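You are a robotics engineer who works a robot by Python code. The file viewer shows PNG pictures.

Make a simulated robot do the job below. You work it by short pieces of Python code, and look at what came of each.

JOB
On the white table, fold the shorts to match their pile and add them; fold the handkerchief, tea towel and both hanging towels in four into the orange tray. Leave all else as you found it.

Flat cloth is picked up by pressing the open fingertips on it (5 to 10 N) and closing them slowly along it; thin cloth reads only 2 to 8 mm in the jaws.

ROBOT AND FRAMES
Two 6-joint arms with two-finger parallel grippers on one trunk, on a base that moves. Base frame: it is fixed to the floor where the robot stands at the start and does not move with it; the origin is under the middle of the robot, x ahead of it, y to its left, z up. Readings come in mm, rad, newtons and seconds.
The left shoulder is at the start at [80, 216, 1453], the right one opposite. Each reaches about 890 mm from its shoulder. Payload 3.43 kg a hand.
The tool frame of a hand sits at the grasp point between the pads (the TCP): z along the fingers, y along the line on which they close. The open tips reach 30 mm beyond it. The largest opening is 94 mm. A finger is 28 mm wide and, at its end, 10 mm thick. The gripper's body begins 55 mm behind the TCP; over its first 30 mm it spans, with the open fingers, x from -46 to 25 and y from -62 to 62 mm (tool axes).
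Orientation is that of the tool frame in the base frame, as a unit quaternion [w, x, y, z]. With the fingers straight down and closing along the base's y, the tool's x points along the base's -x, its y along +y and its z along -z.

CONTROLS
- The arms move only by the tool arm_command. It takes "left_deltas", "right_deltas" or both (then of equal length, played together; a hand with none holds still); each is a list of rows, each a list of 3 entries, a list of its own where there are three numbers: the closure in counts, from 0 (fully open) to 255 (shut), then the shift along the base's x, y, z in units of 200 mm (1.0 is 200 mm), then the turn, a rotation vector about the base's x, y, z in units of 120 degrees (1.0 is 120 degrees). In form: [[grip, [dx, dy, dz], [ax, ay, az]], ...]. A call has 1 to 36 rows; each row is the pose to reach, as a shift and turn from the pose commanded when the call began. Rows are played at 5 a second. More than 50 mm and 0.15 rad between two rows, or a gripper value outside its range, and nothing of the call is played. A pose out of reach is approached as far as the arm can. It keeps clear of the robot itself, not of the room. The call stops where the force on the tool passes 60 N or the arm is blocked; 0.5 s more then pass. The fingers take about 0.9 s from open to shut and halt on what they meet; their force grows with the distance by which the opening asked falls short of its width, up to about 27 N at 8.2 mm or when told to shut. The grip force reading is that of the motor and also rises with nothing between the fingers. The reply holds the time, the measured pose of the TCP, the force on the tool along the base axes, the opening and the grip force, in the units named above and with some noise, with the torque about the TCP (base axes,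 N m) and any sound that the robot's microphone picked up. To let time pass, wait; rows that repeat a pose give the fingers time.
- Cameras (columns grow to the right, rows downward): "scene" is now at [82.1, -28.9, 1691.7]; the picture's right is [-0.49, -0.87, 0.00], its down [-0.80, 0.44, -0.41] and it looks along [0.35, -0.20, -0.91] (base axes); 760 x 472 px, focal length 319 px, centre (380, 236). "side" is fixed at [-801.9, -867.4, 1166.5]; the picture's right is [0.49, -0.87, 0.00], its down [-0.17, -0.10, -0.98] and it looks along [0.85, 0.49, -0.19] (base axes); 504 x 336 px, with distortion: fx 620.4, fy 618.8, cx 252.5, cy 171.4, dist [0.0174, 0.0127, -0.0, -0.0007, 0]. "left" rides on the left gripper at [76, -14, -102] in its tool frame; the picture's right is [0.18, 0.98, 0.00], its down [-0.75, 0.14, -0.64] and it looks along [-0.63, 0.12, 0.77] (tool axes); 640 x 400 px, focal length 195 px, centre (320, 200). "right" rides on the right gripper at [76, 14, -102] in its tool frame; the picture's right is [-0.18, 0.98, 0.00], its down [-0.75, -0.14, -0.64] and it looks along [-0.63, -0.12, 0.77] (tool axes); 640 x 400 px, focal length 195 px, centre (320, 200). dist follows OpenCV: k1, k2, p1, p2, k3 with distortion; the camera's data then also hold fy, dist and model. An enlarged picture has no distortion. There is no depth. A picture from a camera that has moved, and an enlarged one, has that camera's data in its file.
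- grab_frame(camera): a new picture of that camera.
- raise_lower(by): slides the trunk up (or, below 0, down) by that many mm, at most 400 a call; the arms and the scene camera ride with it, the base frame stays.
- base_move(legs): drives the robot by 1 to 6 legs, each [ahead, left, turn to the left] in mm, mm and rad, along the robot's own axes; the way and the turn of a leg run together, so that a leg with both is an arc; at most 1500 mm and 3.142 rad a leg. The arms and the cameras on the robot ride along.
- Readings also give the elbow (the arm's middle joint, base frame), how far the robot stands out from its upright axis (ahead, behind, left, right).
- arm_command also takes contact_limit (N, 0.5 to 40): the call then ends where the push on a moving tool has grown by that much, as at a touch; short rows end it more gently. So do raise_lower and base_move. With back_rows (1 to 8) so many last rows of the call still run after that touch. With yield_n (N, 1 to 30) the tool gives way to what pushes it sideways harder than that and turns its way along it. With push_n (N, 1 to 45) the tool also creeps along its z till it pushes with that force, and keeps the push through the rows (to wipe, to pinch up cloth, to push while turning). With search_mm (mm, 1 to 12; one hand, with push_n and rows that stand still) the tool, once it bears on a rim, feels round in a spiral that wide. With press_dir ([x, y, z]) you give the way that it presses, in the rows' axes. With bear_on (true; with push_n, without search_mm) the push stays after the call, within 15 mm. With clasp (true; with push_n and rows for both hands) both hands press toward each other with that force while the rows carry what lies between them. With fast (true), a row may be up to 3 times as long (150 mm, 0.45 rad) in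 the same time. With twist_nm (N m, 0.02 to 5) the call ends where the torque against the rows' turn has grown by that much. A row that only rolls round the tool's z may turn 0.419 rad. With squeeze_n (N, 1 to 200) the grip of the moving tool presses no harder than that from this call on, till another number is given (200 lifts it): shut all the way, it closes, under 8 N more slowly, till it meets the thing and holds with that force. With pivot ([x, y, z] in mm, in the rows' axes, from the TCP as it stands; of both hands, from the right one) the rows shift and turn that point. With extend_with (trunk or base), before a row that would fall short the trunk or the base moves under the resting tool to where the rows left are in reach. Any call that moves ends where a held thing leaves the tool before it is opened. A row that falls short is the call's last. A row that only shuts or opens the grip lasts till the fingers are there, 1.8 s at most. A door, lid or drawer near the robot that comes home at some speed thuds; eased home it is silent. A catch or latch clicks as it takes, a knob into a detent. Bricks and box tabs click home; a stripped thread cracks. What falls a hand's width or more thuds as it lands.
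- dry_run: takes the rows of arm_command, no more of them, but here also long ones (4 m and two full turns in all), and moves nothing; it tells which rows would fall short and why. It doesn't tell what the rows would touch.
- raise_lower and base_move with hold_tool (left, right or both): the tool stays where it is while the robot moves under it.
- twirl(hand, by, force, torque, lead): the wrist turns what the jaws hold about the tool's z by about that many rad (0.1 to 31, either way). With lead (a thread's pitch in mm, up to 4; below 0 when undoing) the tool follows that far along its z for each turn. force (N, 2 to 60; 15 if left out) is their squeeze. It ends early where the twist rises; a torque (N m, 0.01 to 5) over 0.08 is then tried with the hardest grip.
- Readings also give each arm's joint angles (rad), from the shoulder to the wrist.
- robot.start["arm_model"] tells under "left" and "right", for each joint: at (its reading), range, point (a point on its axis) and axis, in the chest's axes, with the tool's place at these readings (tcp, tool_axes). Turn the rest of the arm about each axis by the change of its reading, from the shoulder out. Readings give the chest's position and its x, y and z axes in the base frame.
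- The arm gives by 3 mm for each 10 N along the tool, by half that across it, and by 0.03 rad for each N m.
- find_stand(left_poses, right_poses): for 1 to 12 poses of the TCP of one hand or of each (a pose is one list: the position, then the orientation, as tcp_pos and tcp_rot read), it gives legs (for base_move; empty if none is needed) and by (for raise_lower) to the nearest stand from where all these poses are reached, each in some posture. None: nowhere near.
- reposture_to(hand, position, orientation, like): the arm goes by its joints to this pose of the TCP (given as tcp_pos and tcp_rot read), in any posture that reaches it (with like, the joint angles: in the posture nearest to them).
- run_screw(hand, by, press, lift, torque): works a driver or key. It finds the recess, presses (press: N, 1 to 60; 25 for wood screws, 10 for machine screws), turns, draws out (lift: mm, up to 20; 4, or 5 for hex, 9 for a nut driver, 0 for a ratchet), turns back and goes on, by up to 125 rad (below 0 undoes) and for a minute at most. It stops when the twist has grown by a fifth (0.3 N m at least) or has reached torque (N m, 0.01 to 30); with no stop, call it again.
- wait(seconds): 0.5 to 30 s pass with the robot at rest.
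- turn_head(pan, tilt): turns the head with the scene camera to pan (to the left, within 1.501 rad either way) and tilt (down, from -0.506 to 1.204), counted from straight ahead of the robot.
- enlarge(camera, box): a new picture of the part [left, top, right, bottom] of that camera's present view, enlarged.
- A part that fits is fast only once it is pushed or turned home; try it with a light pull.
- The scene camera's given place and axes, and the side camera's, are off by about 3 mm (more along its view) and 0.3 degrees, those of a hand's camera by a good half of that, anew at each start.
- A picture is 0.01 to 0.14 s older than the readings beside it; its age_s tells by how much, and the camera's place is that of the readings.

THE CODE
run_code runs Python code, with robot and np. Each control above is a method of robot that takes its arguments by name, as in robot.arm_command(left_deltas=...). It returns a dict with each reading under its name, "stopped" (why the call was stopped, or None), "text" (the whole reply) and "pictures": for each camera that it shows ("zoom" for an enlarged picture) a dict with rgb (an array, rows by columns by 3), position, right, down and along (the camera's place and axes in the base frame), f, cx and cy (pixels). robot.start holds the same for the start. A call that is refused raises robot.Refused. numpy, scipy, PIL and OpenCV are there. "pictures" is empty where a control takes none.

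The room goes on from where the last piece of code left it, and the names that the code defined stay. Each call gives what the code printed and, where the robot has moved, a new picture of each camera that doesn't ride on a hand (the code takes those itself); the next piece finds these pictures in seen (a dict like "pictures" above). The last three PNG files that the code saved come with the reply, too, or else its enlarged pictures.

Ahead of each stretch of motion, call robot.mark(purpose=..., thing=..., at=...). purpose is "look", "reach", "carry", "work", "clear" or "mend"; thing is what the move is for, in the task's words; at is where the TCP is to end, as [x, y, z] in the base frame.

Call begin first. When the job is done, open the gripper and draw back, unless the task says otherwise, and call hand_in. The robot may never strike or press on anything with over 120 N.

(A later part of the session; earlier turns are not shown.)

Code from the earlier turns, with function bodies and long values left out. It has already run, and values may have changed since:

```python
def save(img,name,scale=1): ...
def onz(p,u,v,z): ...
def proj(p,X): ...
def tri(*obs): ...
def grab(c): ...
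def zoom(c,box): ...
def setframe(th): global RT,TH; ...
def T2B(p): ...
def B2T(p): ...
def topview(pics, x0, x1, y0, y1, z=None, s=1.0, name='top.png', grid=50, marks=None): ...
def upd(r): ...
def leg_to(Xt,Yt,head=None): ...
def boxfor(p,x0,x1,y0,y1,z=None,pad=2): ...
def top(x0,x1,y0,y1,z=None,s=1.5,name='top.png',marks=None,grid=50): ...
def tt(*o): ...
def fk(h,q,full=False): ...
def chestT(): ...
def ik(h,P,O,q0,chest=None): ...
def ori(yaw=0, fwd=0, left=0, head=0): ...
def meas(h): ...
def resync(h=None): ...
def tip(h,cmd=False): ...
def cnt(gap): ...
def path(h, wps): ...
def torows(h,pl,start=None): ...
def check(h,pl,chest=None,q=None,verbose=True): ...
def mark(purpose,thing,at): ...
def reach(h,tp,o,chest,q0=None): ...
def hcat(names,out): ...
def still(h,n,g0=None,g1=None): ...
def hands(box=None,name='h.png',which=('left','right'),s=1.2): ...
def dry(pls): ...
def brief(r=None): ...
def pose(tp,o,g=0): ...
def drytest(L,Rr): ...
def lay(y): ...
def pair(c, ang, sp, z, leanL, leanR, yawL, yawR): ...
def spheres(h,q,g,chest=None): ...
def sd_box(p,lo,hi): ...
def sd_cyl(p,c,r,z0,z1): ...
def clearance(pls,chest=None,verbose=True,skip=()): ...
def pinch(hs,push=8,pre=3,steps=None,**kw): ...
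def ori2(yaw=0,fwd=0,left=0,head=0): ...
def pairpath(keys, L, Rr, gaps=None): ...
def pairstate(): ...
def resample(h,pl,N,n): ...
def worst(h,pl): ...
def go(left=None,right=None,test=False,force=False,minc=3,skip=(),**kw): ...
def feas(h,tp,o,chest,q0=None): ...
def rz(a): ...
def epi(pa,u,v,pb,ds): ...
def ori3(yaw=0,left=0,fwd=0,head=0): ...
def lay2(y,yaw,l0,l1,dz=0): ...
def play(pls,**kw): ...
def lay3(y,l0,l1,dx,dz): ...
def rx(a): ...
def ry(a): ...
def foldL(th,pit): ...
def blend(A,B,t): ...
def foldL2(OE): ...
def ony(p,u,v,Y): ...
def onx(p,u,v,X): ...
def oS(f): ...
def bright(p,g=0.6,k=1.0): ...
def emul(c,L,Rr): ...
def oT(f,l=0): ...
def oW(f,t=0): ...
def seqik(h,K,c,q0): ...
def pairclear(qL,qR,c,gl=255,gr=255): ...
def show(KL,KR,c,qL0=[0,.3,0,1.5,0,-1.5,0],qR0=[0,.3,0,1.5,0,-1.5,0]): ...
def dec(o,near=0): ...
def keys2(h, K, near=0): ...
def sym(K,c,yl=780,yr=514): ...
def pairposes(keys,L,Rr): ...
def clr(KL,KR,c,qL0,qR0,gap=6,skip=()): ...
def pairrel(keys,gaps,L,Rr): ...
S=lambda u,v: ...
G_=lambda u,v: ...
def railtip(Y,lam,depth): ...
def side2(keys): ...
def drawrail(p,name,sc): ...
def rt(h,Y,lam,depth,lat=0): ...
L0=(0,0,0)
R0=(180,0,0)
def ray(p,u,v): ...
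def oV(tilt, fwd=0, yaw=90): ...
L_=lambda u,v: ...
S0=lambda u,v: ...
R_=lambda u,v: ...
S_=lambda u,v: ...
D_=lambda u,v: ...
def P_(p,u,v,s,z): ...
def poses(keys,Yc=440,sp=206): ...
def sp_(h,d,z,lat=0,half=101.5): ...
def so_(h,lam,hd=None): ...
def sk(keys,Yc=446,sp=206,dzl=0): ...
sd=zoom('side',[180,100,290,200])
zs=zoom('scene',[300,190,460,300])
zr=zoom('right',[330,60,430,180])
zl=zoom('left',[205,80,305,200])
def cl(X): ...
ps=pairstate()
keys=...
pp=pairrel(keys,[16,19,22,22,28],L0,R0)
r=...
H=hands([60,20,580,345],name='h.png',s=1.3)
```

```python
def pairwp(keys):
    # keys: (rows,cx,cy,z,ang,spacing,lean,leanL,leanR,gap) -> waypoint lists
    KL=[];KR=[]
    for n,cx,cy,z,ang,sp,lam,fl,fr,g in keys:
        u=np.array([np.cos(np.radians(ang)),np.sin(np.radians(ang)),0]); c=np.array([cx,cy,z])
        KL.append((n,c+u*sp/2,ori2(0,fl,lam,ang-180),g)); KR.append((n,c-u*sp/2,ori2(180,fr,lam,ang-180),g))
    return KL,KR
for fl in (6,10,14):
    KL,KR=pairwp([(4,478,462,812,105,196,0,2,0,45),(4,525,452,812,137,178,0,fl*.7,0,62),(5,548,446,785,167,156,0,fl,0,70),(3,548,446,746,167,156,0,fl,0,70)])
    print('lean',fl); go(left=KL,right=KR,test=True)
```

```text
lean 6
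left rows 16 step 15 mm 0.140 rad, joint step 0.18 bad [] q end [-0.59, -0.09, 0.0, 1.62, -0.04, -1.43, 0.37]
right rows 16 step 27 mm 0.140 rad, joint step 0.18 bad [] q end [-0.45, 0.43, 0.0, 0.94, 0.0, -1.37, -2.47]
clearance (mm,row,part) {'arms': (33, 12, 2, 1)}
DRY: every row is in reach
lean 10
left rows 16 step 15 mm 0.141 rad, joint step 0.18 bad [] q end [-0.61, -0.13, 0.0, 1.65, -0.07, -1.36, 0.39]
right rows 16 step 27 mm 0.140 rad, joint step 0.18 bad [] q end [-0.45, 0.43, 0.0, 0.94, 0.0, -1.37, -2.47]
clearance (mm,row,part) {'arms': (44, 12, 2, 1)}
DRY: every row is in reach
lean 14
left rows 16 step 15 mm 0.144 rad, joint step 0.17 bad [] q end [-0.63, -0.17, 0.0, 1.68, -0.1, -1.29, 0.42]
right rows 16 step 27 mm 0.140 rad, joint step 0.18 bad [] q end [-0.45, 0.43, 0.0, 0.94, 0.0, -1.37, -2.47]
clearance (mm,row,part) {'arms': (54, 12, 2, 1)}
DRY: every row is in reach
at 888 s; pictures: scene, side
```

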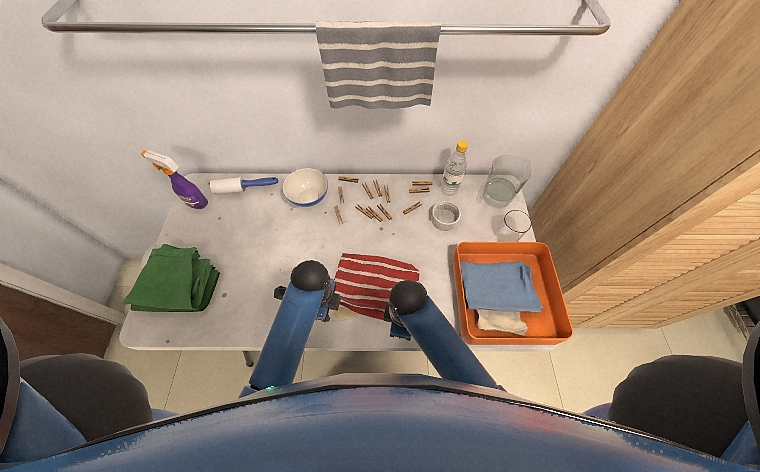

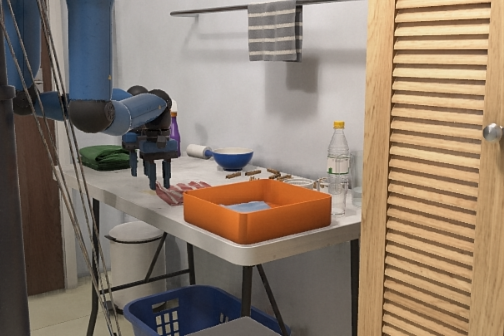

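```python
for nm,(h,u,v) in dict(Lfold=('left',481,175),Lhem=('left',729,233),Rfold=('right',1205-832,166),Rtop=('right',935-832,217),Rbot=('right',946-832,205)).items():
    print(nm,P_(H[h],u,v,1.3,747)[:2])
mark('reach','red towel: both ends of its lengthwise middle line',[624,428,743])
KL,KR=pairwp([(4,478,462,812,105,196,0,1,0,45),(4,525,452,812,137,178,0,2,0,62),(5,547,446,785,167,158,0,3,0,70)])
r=go(left=KL,right=KR)
H=hands(None,name='h.png',s=1.3)
topview([H['left']],410,560,330,600,z=747,s=3,name='t1.png',grid=10)
topview([H['right']],540,690,290,570,z=746,s=3,name='t2.png',grid=10)
```

```text
Lfold [485. 588.]
Lhem [643. 548.]
Rfold [422. 348.]
Rtop [589. 312.]
Rbot [575. 309.]
left rows 13 step 13 mm 0.140 rad, joint step 0.18 bad [] q end [-0.58, -0.07, 0.0, 1.73, -0.02, -1.61, 0.36]
right rows 13 step 27 mm 0.140 rad, joint step 0.18 bad [] q end [-0.45, 0.4, 0.0, 1.12, 0.0, -1.52, -2.47]
clearance (mm,row,part) {'arms': (26, 12, 2, 1)}
t 890.9 stopped None | base [103.83 429.28] dh -0.001 chest z 1393.9
   left tip [469.69 463.99 784.84] F [0.45 1.5  0.9 ] gap 68.6 gf 0.1 q [-0.58, -0.08, 0.0, 1.73, -0.02, -1.6, 0.36]
   right tip [623.48 428.84 784.6 ] F [-1.54 -0.98 -0.8 ] gap 71.3 gf 0.1 q [-0.46, 0.4, 0.0, 1.12, -0.0, -1.51, -2.47]
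at 891 s; pictures: scene, side, h.png, t1.png, t2.png
```

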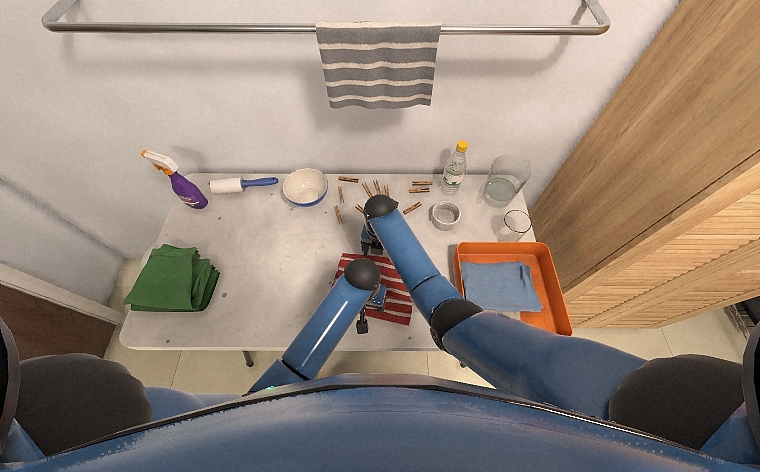

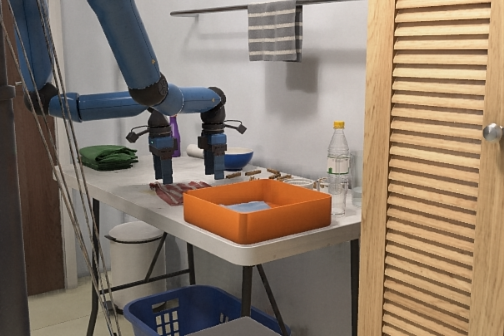

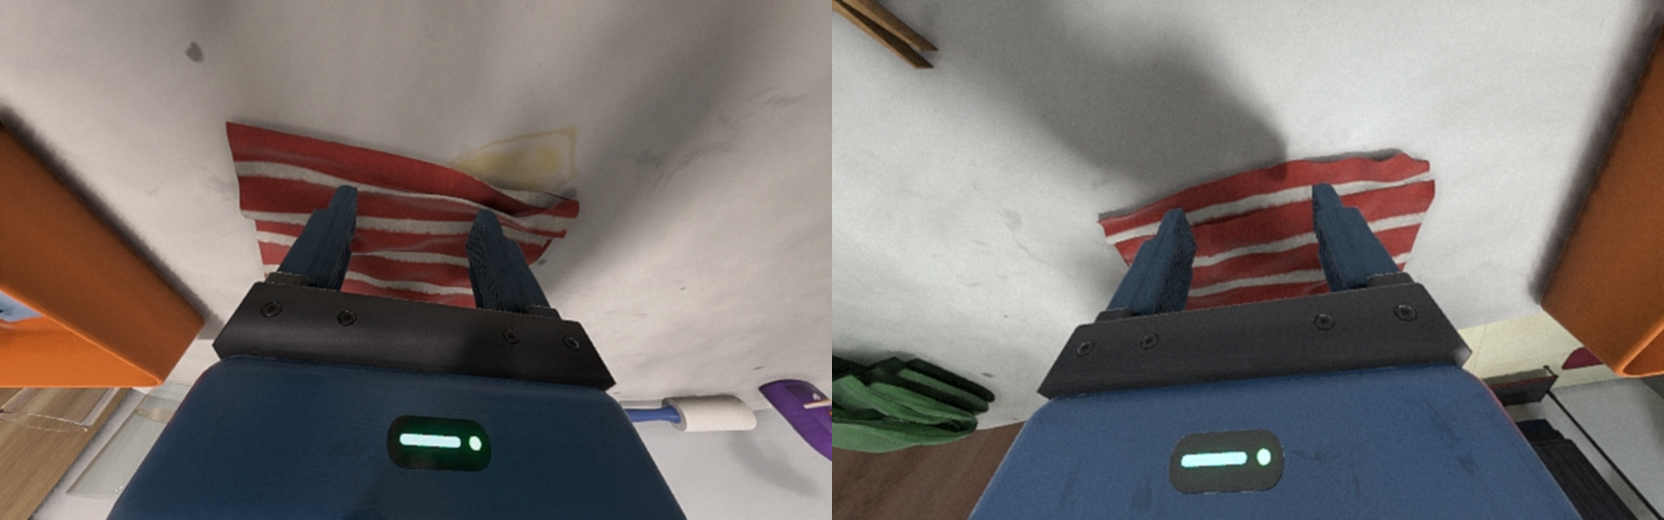

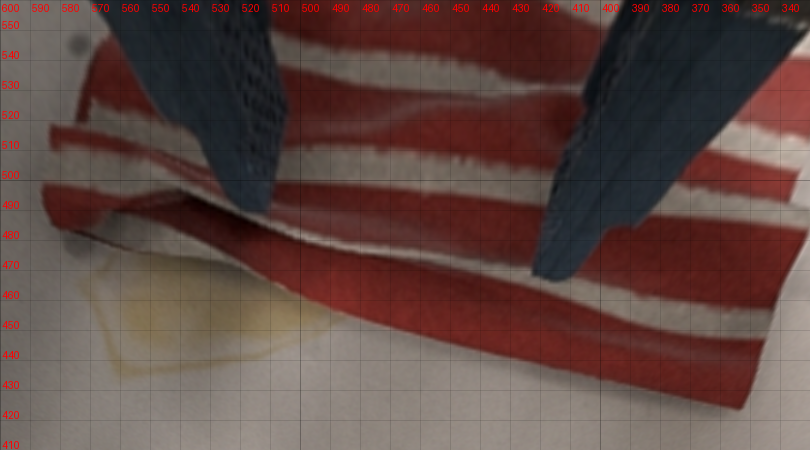

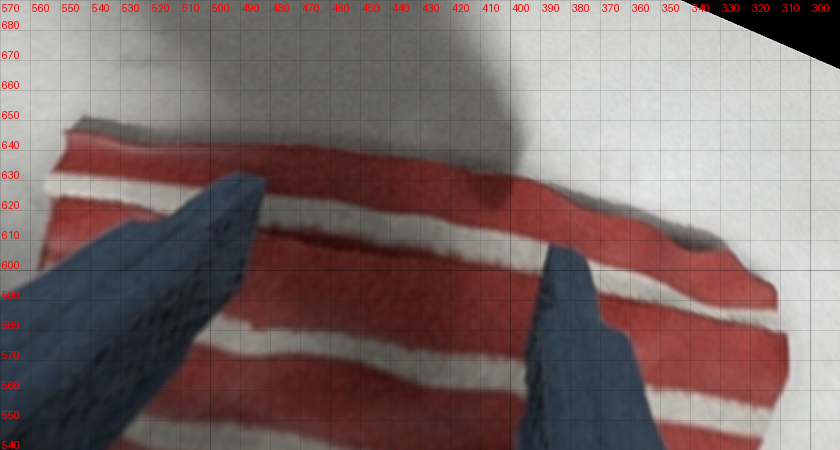

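```python
r=go(left=[(4,[466,465,747.5],ori2(0,3,0,-14),70)],right=[(4,[623,428.5,745],ori2(180,0,0,-12),70)])
r=pinch(['left','right'],push=8,pre=3,steps=[55,40,25],press_dir=[0,0,-1])
H=hands([220,90,420,250],name='h.png',s=1.3)
zz=top(400,720,270,620,s=2.2,name='top.png')
```

```text
left rows 4 step 9 mm 0.005 rad, joint step 0.03 bad [] q end [-0.59, -0.08, 0.0, 1.61, -0.02, -1.49, 0.34]
right rows 4 step 10 mm 0.004 rad, joint step 0.05 bad [] q end [-0.45, 0.43, 0.0, 0.94, 0.0, -1.37, -2.48]
clearance (mm,row,part) {'arms': (27, 0, 2, 1)}
t 892.8 stopped None | base [103.83 429.28] dh -0.001 chest z 1393.9
   left tip [466.04 465.06 747.54] F [0.14 0.17 0.8 ] gap 68.6 gf 0.1 q [-0.59, -0.08, 0.0, 1.61, -0.02, -1.49, 0.35]
   right tip [623.69 428.24 745.4 ] F [ 0.29  0.34 -2.  ] gap 70.1 gf 0.1 q [-0.45, 0.44, 0.0, 0.93, 0.01, -1.37, -2.48]
t 901.2 stopped None | base [103.83 429.28] dh -0.001 chest z 1394.0
   left tip [467.   464.34 742.56] F [1.93 0.07 8.2 ] gap 4.6 gf 16.8 q [-0.59, -0.08, 0.0, 1.6, -0.03, -1.46, 0.35]
   right tip [623.89 429.25 741.4 ] F [0.59 0.14 8.2 ] gap 3.8 gf 6.7 q [-0.45, 0.45, 0.0, 0.9, 0.0, -1.34, -2.48]
at 901 s; pictures: scene, side, h.png, top.png
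```

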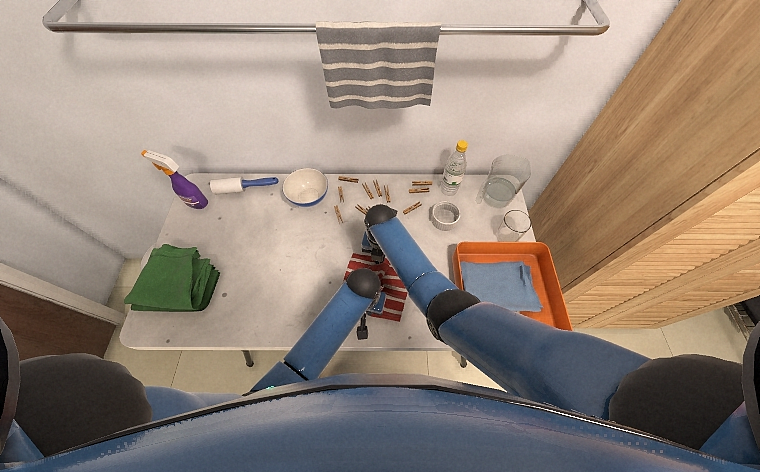

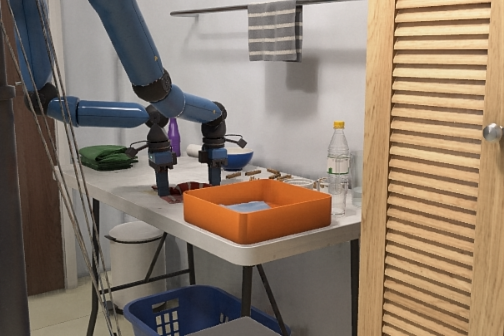

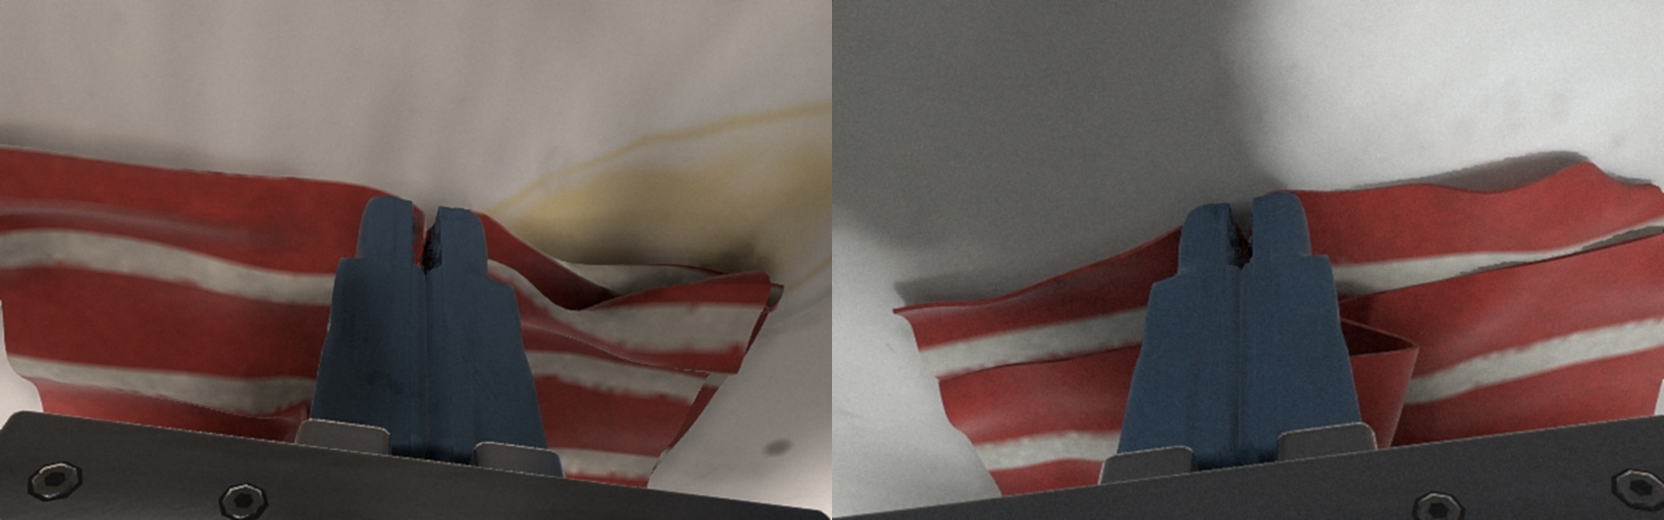

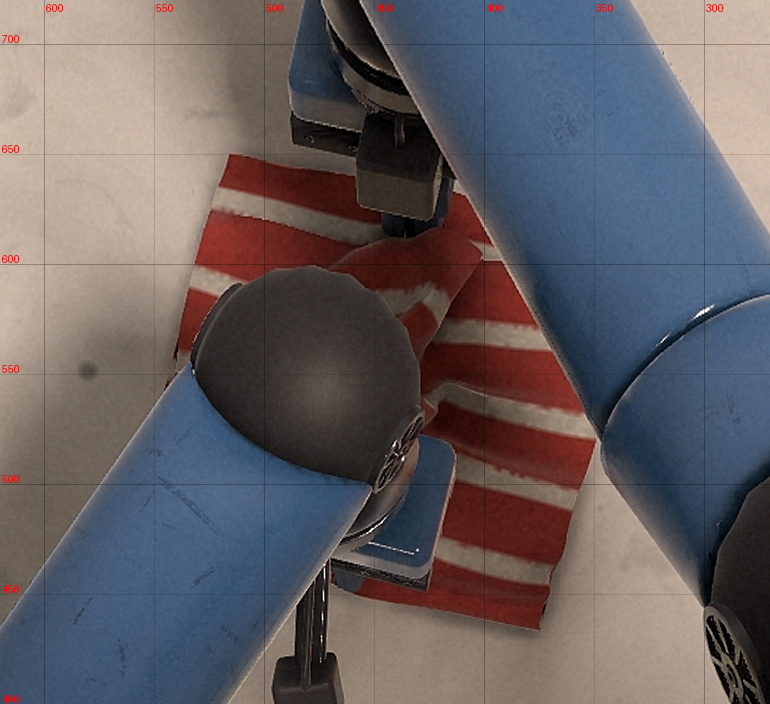

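```python
mark('work','red towel: lift the middle line to fold it in four',[624,429,797])
r=go(left=[(3,[467,464.3,760],ori2(0,3,0,-14),None),(3,[466.5,464.5,797],ori2(0,3,0,-14),None)],right=[(3,[624,429,760],ori2(180,0,0,-12),None),(3,[624,429,797],ori2(180,0,0,-12),None)])
H=hands([180,70,460,270],name='h.png',s=1.3)
sd=zoom('side',[135,140,245,215]); save(sd,'sd.png',1.8)
```

```text
left rows 6 step 15 mm 0.004 rad, joint step 0.05 bad [] q end [-0.58, -0.08, 0.0, 1.77, -0.02, -1.64, 0.34]
right rows 6 step 15 mm 0.001 rad, joint step 0.06 bad [] q end [-0.45, 0.4, 0.0, 1.16, 0.0, -1.55, -2.49]
clearance (mm,row,part) {'arms': (27, 5, 2, 1)}
t 902.9 stopped None | base [103.83 429.28] dh -0.001 chest z 1393.9
   left tip [464.98 465.86 793.32] F [ 0.7  -0.35 -3.1 ] gap 4.3 gf 16.3 q [-0.58, -0.08, 0.0, 1.77, -0.01, -1.64, 0.34]
   right tip [623.01 427.71 792.1 ] F [ 1.63 -0.5  -2.  ] gap 3.6 gf 5.9 q [-0.45, 0.39, 0.0, 1.15, 0.0, -1.54, -2.48]
at 903 s; pictures: scene, side, h.png, sd.png
```

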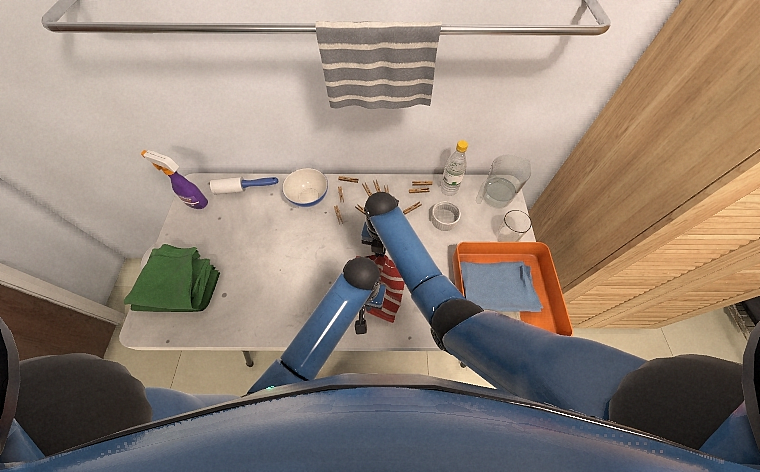

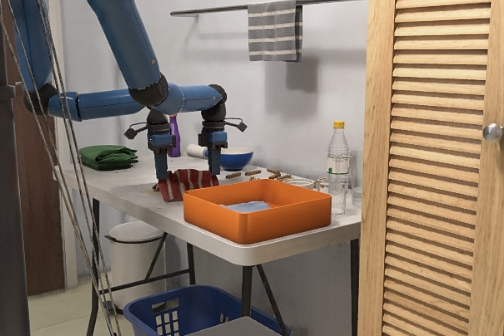

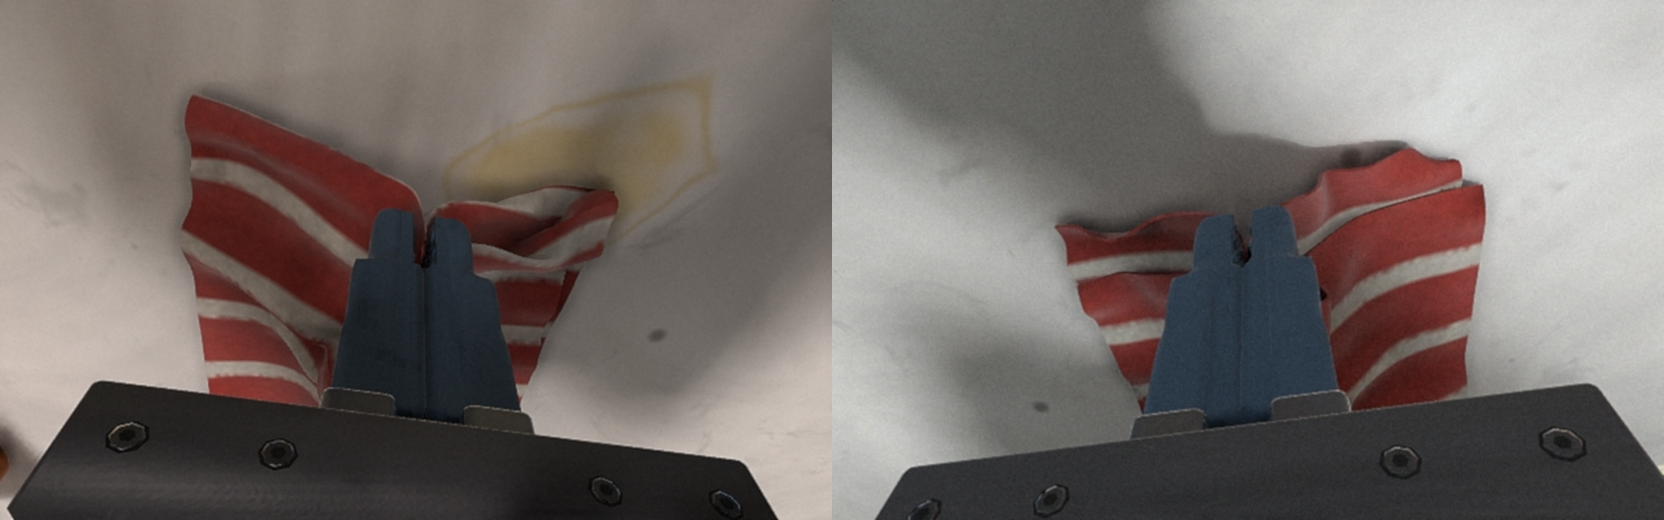

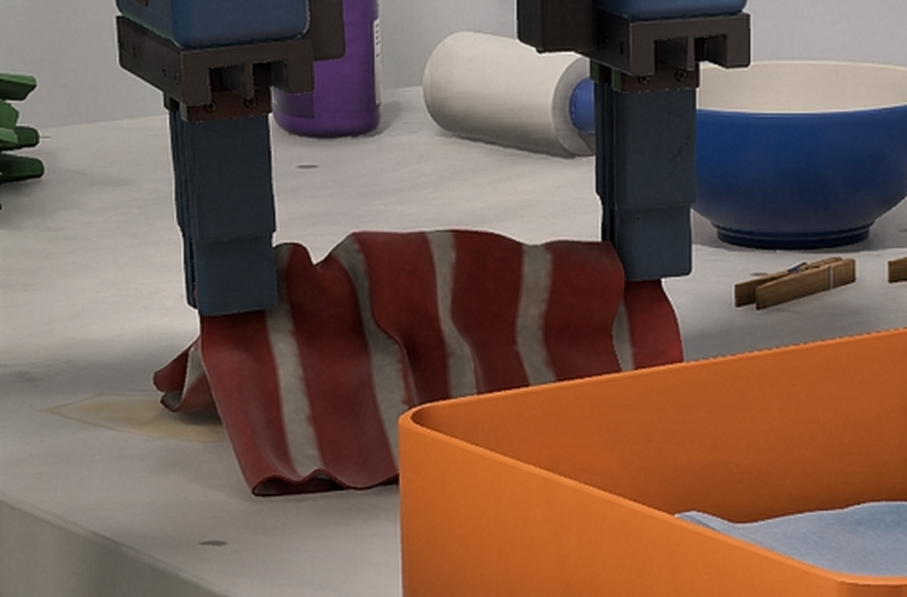

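```python
mark('carry','red towel: lift it folded in four',[560,366,945])
ps=pairstate(); print(np.round(ps,1))
KL,KR=pairwp([(4,543,446.5,862,166,162.5,0,3,0,None)])
r=go(left=KL,right=KR)
H=hands([180,70,460,270],name='h.png',s=1.3)
sd=zoom('side',[135,125,245,200]); save(sd,'sd.png',1.8)
```

```text
[  0.  544.  446.8 792.1 166.4 162.6]
left rows 4 step 17 mm 0.003 rad, joint step 0.05 bad [] q end [-0.59, -0.07, 0.0, 1.97, -0.02, -1.85, 0.34]
right rows 4 step 17 mm 0.008 rad, joint step 0.07 bad [] q end [-0.45, 0.38, 0.0, 1.39, 0.0, -1.77, -2.45]
clearance (mm,row,part) {'arms': (27, 0, 2, 1)}
t 904.4 stopped None | base [103.83 429.28] dh -0.001 chest z 1393.9
   left tip [465.08 465.53 862.14] F [ 0.1 -0.5 -0.6] gap 4.3 gf 16.7 q [-0.58, -0.07, 0.0, 1.97, -0.01, -1.85, 0.33]
   right tip [621.77 426.94 861.8 ] F [-2.34 -2.42 -3.3 ] gap 3.6 gf 6.4 q [-0.45, 0.38, 0.0, 1.39, 0.0, -1.77, -2.45]
at 906 s; pictures: scene, side, h.png, sd.png
```

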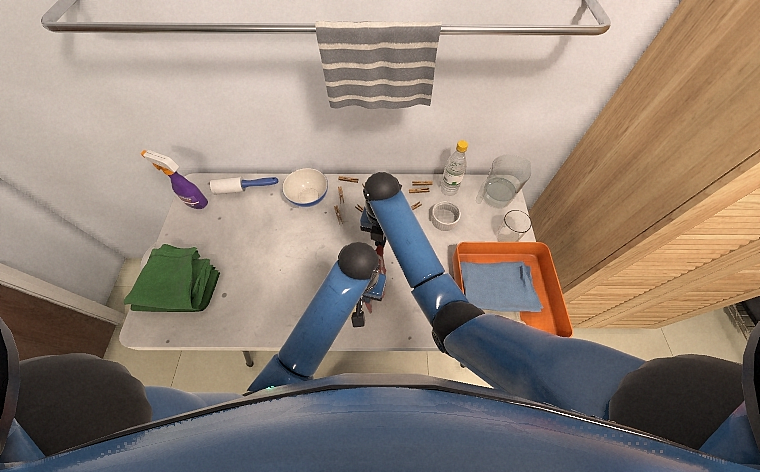

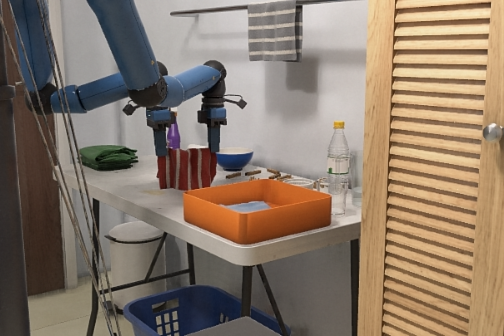

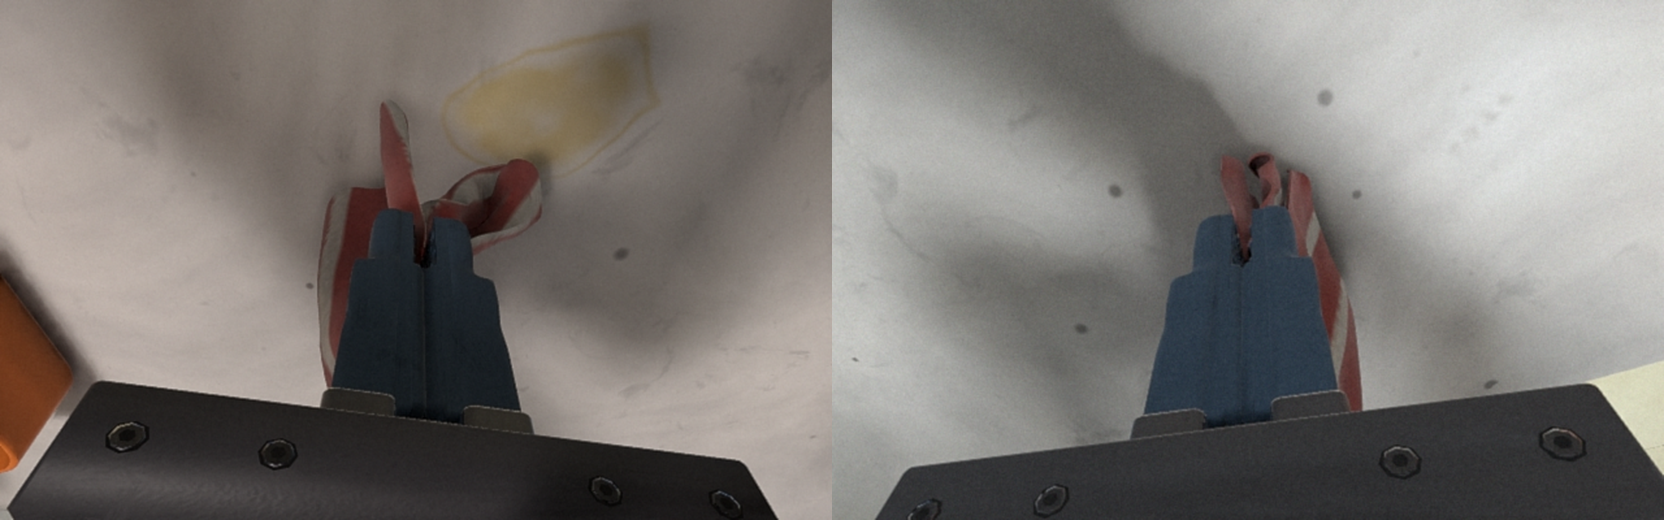

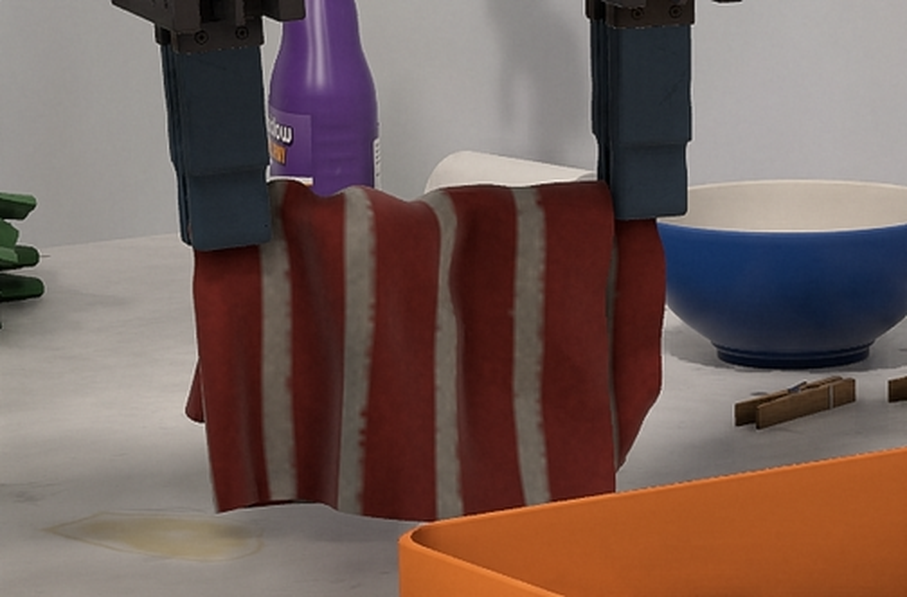

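```python
mark('carry','red towel: to the orange tray',[560,80,950])
KL,KR=pairwp([(4,545,436,895,148,162.5,6,2,0,None),(5,552,375,935,116,162.5,15,1,0,None),(5,560,291,950,90,162.5,22,0,0,None)])
r=go(left=KL,right=KR)
if r:
    H=hands([180,70,460,270],name='h.png',s=1.3)
    sd=zoom('side',[180,100,290,190]); save(sd,'sd.png',1.8)
    zz=top(340,680,-90,240,z=765,s=2.2,name='top.png')
```

```text
left rows 14 step 20 mm 0.115 rad, joint step 0.11 bad [] q end [-0.76, 0.19, 0.0, 1.89, -0.27, -1.79, -0.91]
right rows 14 step 23 mm 0.116 rad, joint step 0.09 bad [] q end [0.02, -0.1, 0.0, 2.23, 0.01, -1.75, -1.59]
clearance (mm,row,part) {'arms': (37, 0, 2, 1)}
t 909.4 stopped None | base [103.83 429.28] dh -0.001 chest z 1393.9
   left tip [560.14 372.1  949.54] F [-0.18 -0.08  0.7 ] gap 4.3 gf 17.1 q [-0.76, 0.18, 0.0, 1.9, -0.27, -1.78, -0.9]
   right tip [560.44 209.82 950.27] F [ 0.14 -0.59  1.5 ] gap 3.8 gf 6.0 q [0.01, -0.09, 0.0, 2.23, -0.0, -1.75, -1.58]
at 911 s; pictures: scene, side, h.png, sd.png, top.png
```

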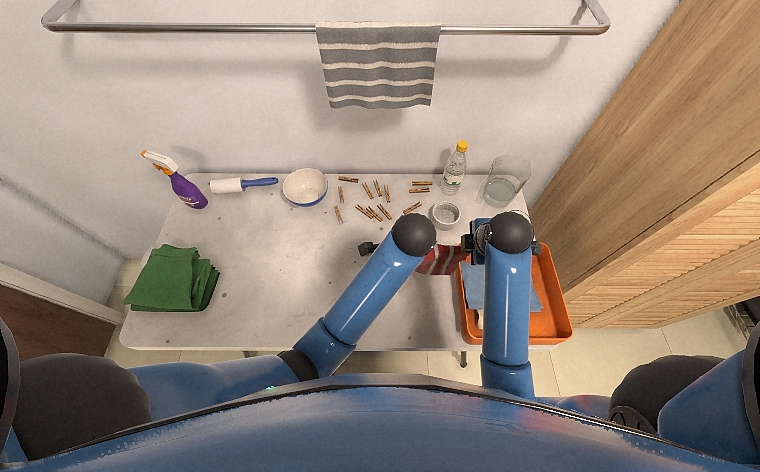

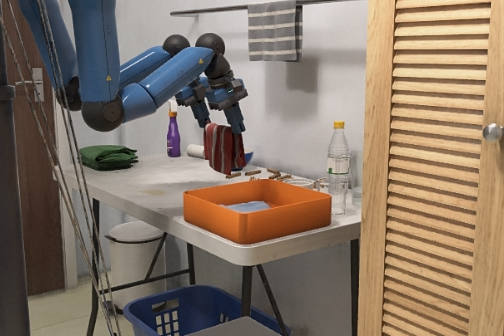

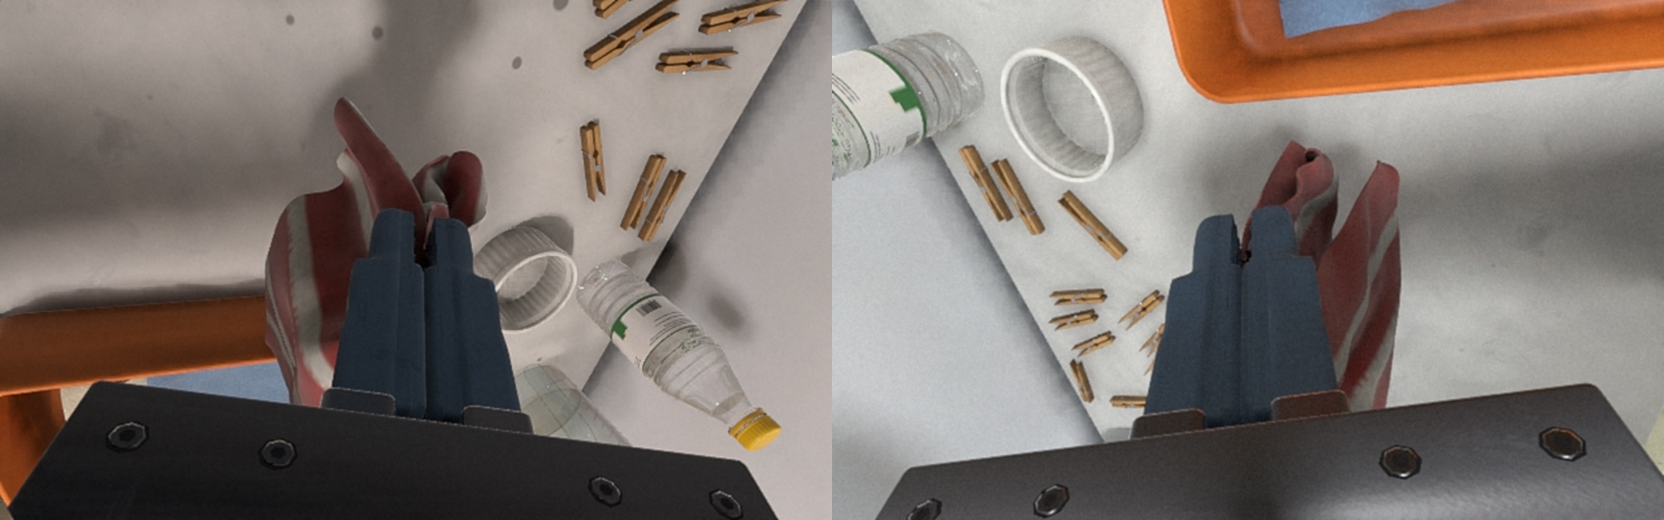

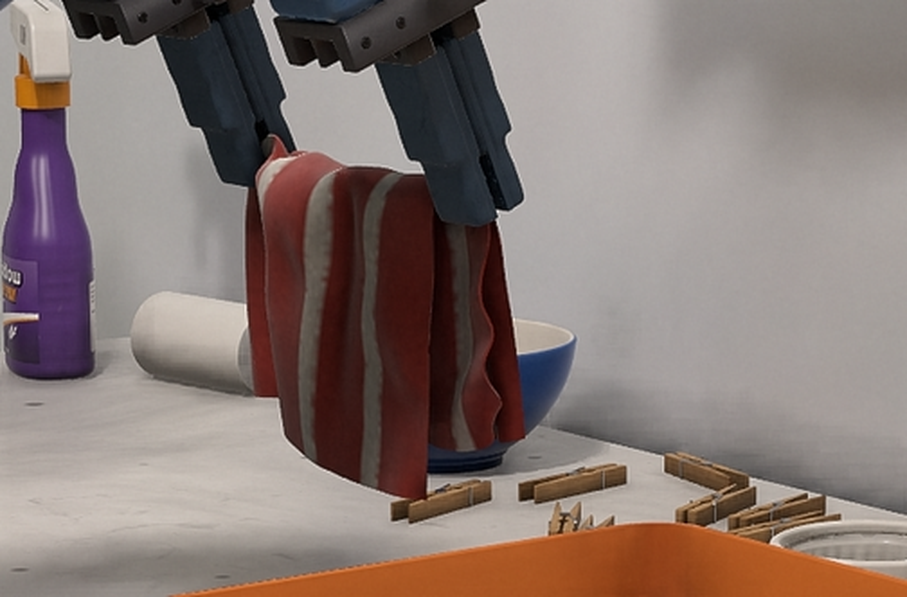

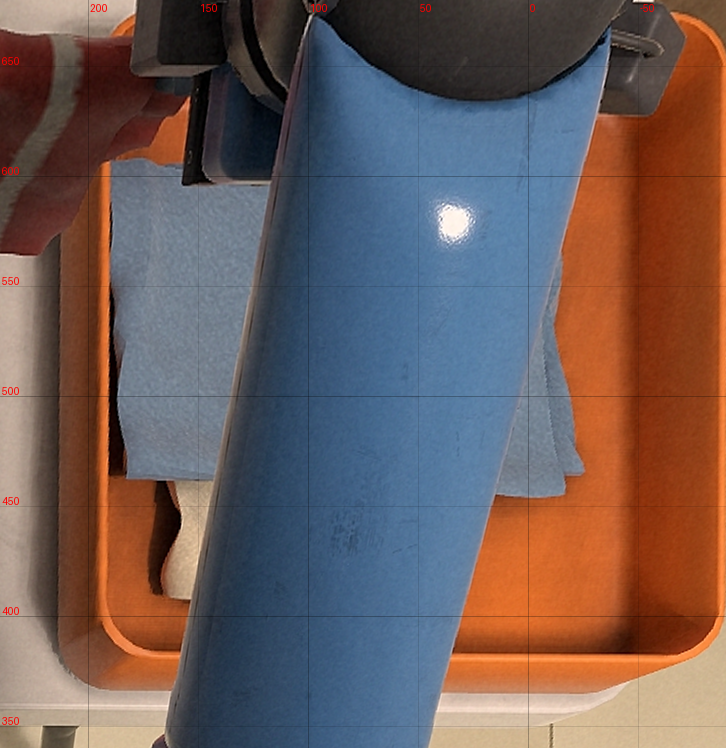

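```python
r=upd(robot.base_move(legs=[leg_to(102,220)])); resync(); brief(r)
H=hands(None,name='h.png',s=1.3)
sd=zoom('side',[180,110,340,230]); save(sd,'sd.png',1.8)
zz=top(340,720,-90,240,z=765,s=2.0,name='top.png')
```

```text
t 913.3 stopped None | base [ 98.35 223.71] dh -0.005 chest z 1393.9
   left tip [557.52 163.77 949.55] F [-0.17 -0.62  0.4 ] gap 4.3 gf 16.7 q [-0.76, 0.18, 0.0, 1.9, -0.27, -1.78, -0.9]
   right tip [557.52   1.32 949.73] F [-0.77  0.54 -0.3 ] gap 3.8 gf 6.7 q [0.02, -0.09, 0.0, 2.23, 0.0, -1.75, -1.59]
at 914 s; pictures: scene, side, h.png, sd.png, top.png
```

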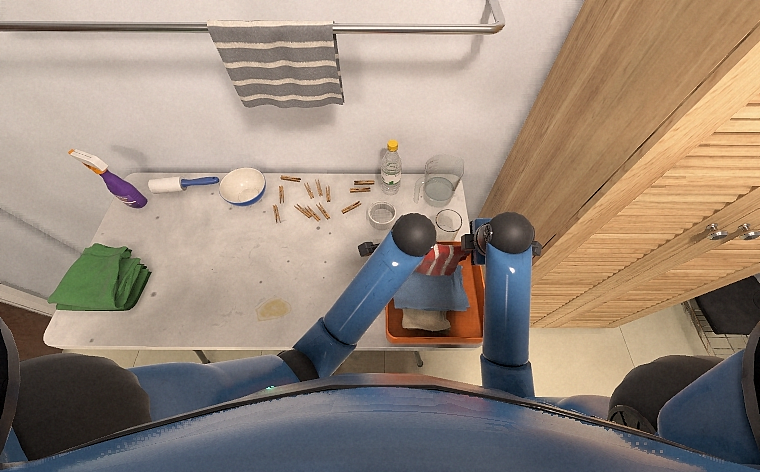

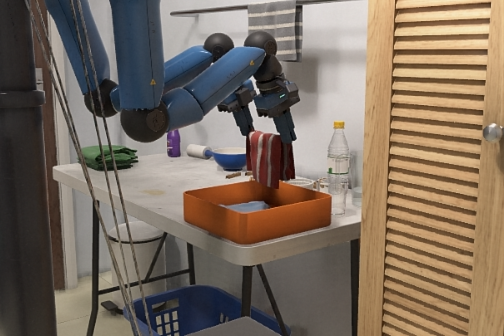

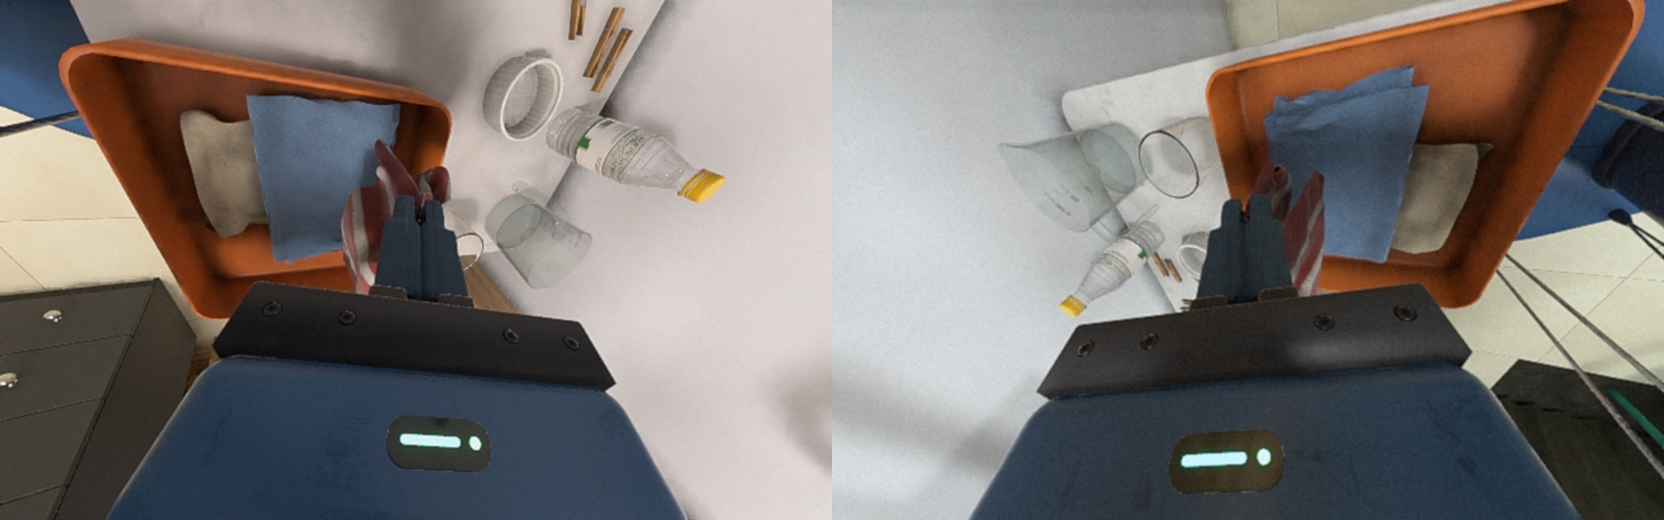

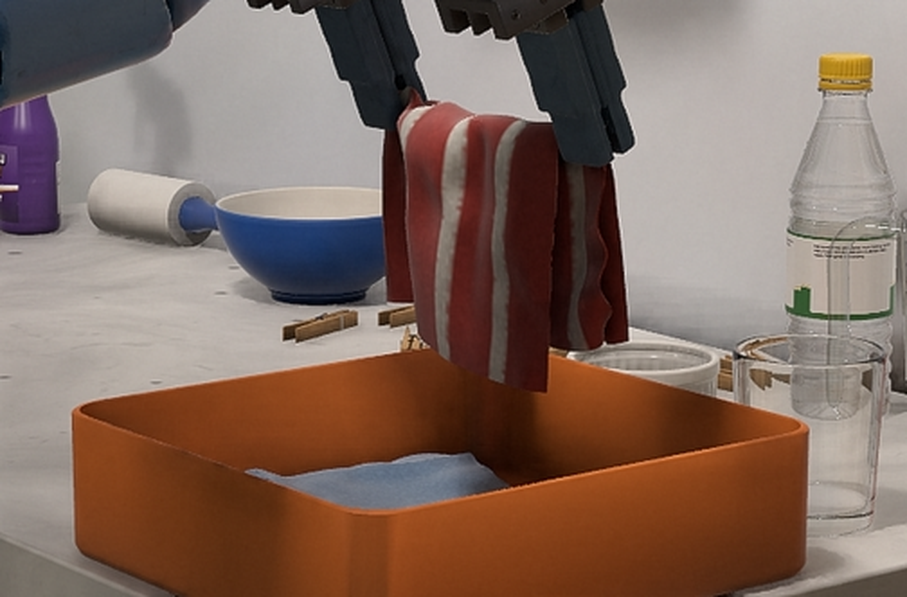

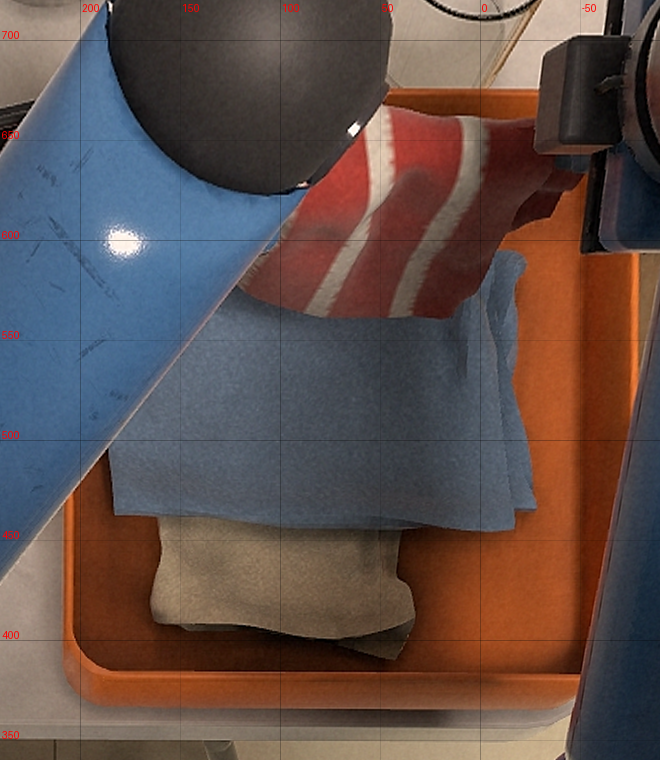

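```python
def hp(h,u,v): return (H[h],(u-(832 if h=='right' else 0))/1.3,v/1.3)
def tv(zz_,x,y,z=765):
    uv=proj(zz_,T2B([x,y,z])); return (zz_,uv[0],uv[1])
print('near left',tt(hp('left',247,95),hp('right',1386,262),tv(zz,462.5,183)))
print('near right',tt(hp('left',273,262),hp('right',1428,86),tv(zz,455,-17)))
print('far left',tt(hp('left',400,104),(sd,474/1.8,455/1.8)))
print('far right',tt(hp('right',1273,97),tv(zz,594,-21)))
print('hanky near left',tt(hp('left',181,114),tv(zz,409,163)))
print('outer end',tt(hp('right',1318,171),(sd,547/1.8,392/1.8),tv(zz,562,14)))
```

```text
near left (array([462.14, 182.78, 768.24]), [2.2, 1.5, 0.8])
near right (array([455.14, -17.92, 762.43]), [0.9, 0.6, 0.6])
far left (array([619.49, 185.25, 752.81]), [7.5, 7.5])
far right (array([602.58, -26.18, 746.48]), [0.3, 0.3])
hanky near left (array([410.29, 161.43, 761.64]), [1.4, 1.4])
outer end (array([540.18,  26.24, 828.93]), [1.6, 6.7, 5.4])
at 914 s; pictures: none, as the robot has not moved
```

```python
mark('carry','red towel: lay it in the orange tray',[500,0,787])
ps=pairstate(); print(np.round(ps,1))
pp=pairpath([ps+[22],(4,604,81,908,90,162.5,18),(3,632,80,867,90,162.5,20),(2,613,80,852,90,162.5,26),(3,578,80,837,90,162.5,33),(3,540,80,815,90,162.5,38),(3,500,80,787,90,162.5,40)],L0,R0)
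r=go(left=pp['left'],right=pp['right'])
if r:
    H=hands([130,50,510,290],name='h.png',s=1.3)
    zz=top(400,680,-70,230,z=772,s=2.5,name='top.png')
```

```text
[  0.  557.5  82.5 949.7  90.  162.5]
left rows 18 step 19 mm 0.059 rad, joint step 0.07 bad [] q end [-1.03, -0.07, 0.0, 1.56, -0.64, -1.16, -0.38]
right rows 18 step 19 mm 0.059 rad, joint step 0.09 bad [] q end [0.06, -0.49, 0.0, 1.89, 0.05, -0.71, -1.65]
clearance (mm,row,part) {'arms': (68, 0, 3, 3), 'l:tray': (15, 17, 3), 'r:tray': (15, 17, 3)}
t 917.7 stopped None | base [ 98.36 223.93] dh -0.005 chest z 1393.9
   left tip [499.79 162.18 786.89] F [ 2.01 -0.88  1.6 ] gap 4.3 gf 16.7 q [-1.02, -0.07, 0.0, 1.56, -0.63, -1.17, -0.39]
   right tip [499.96  -0.53 787.09] F [0.42 1.05 1.1 ] gap 3.8 gf 6.4 q [0.04, -0.49, 0.0, 1.89, 0.04, -0.71, -1.64]
at 918 s; pictures: scene, side, h.png, top.png
```

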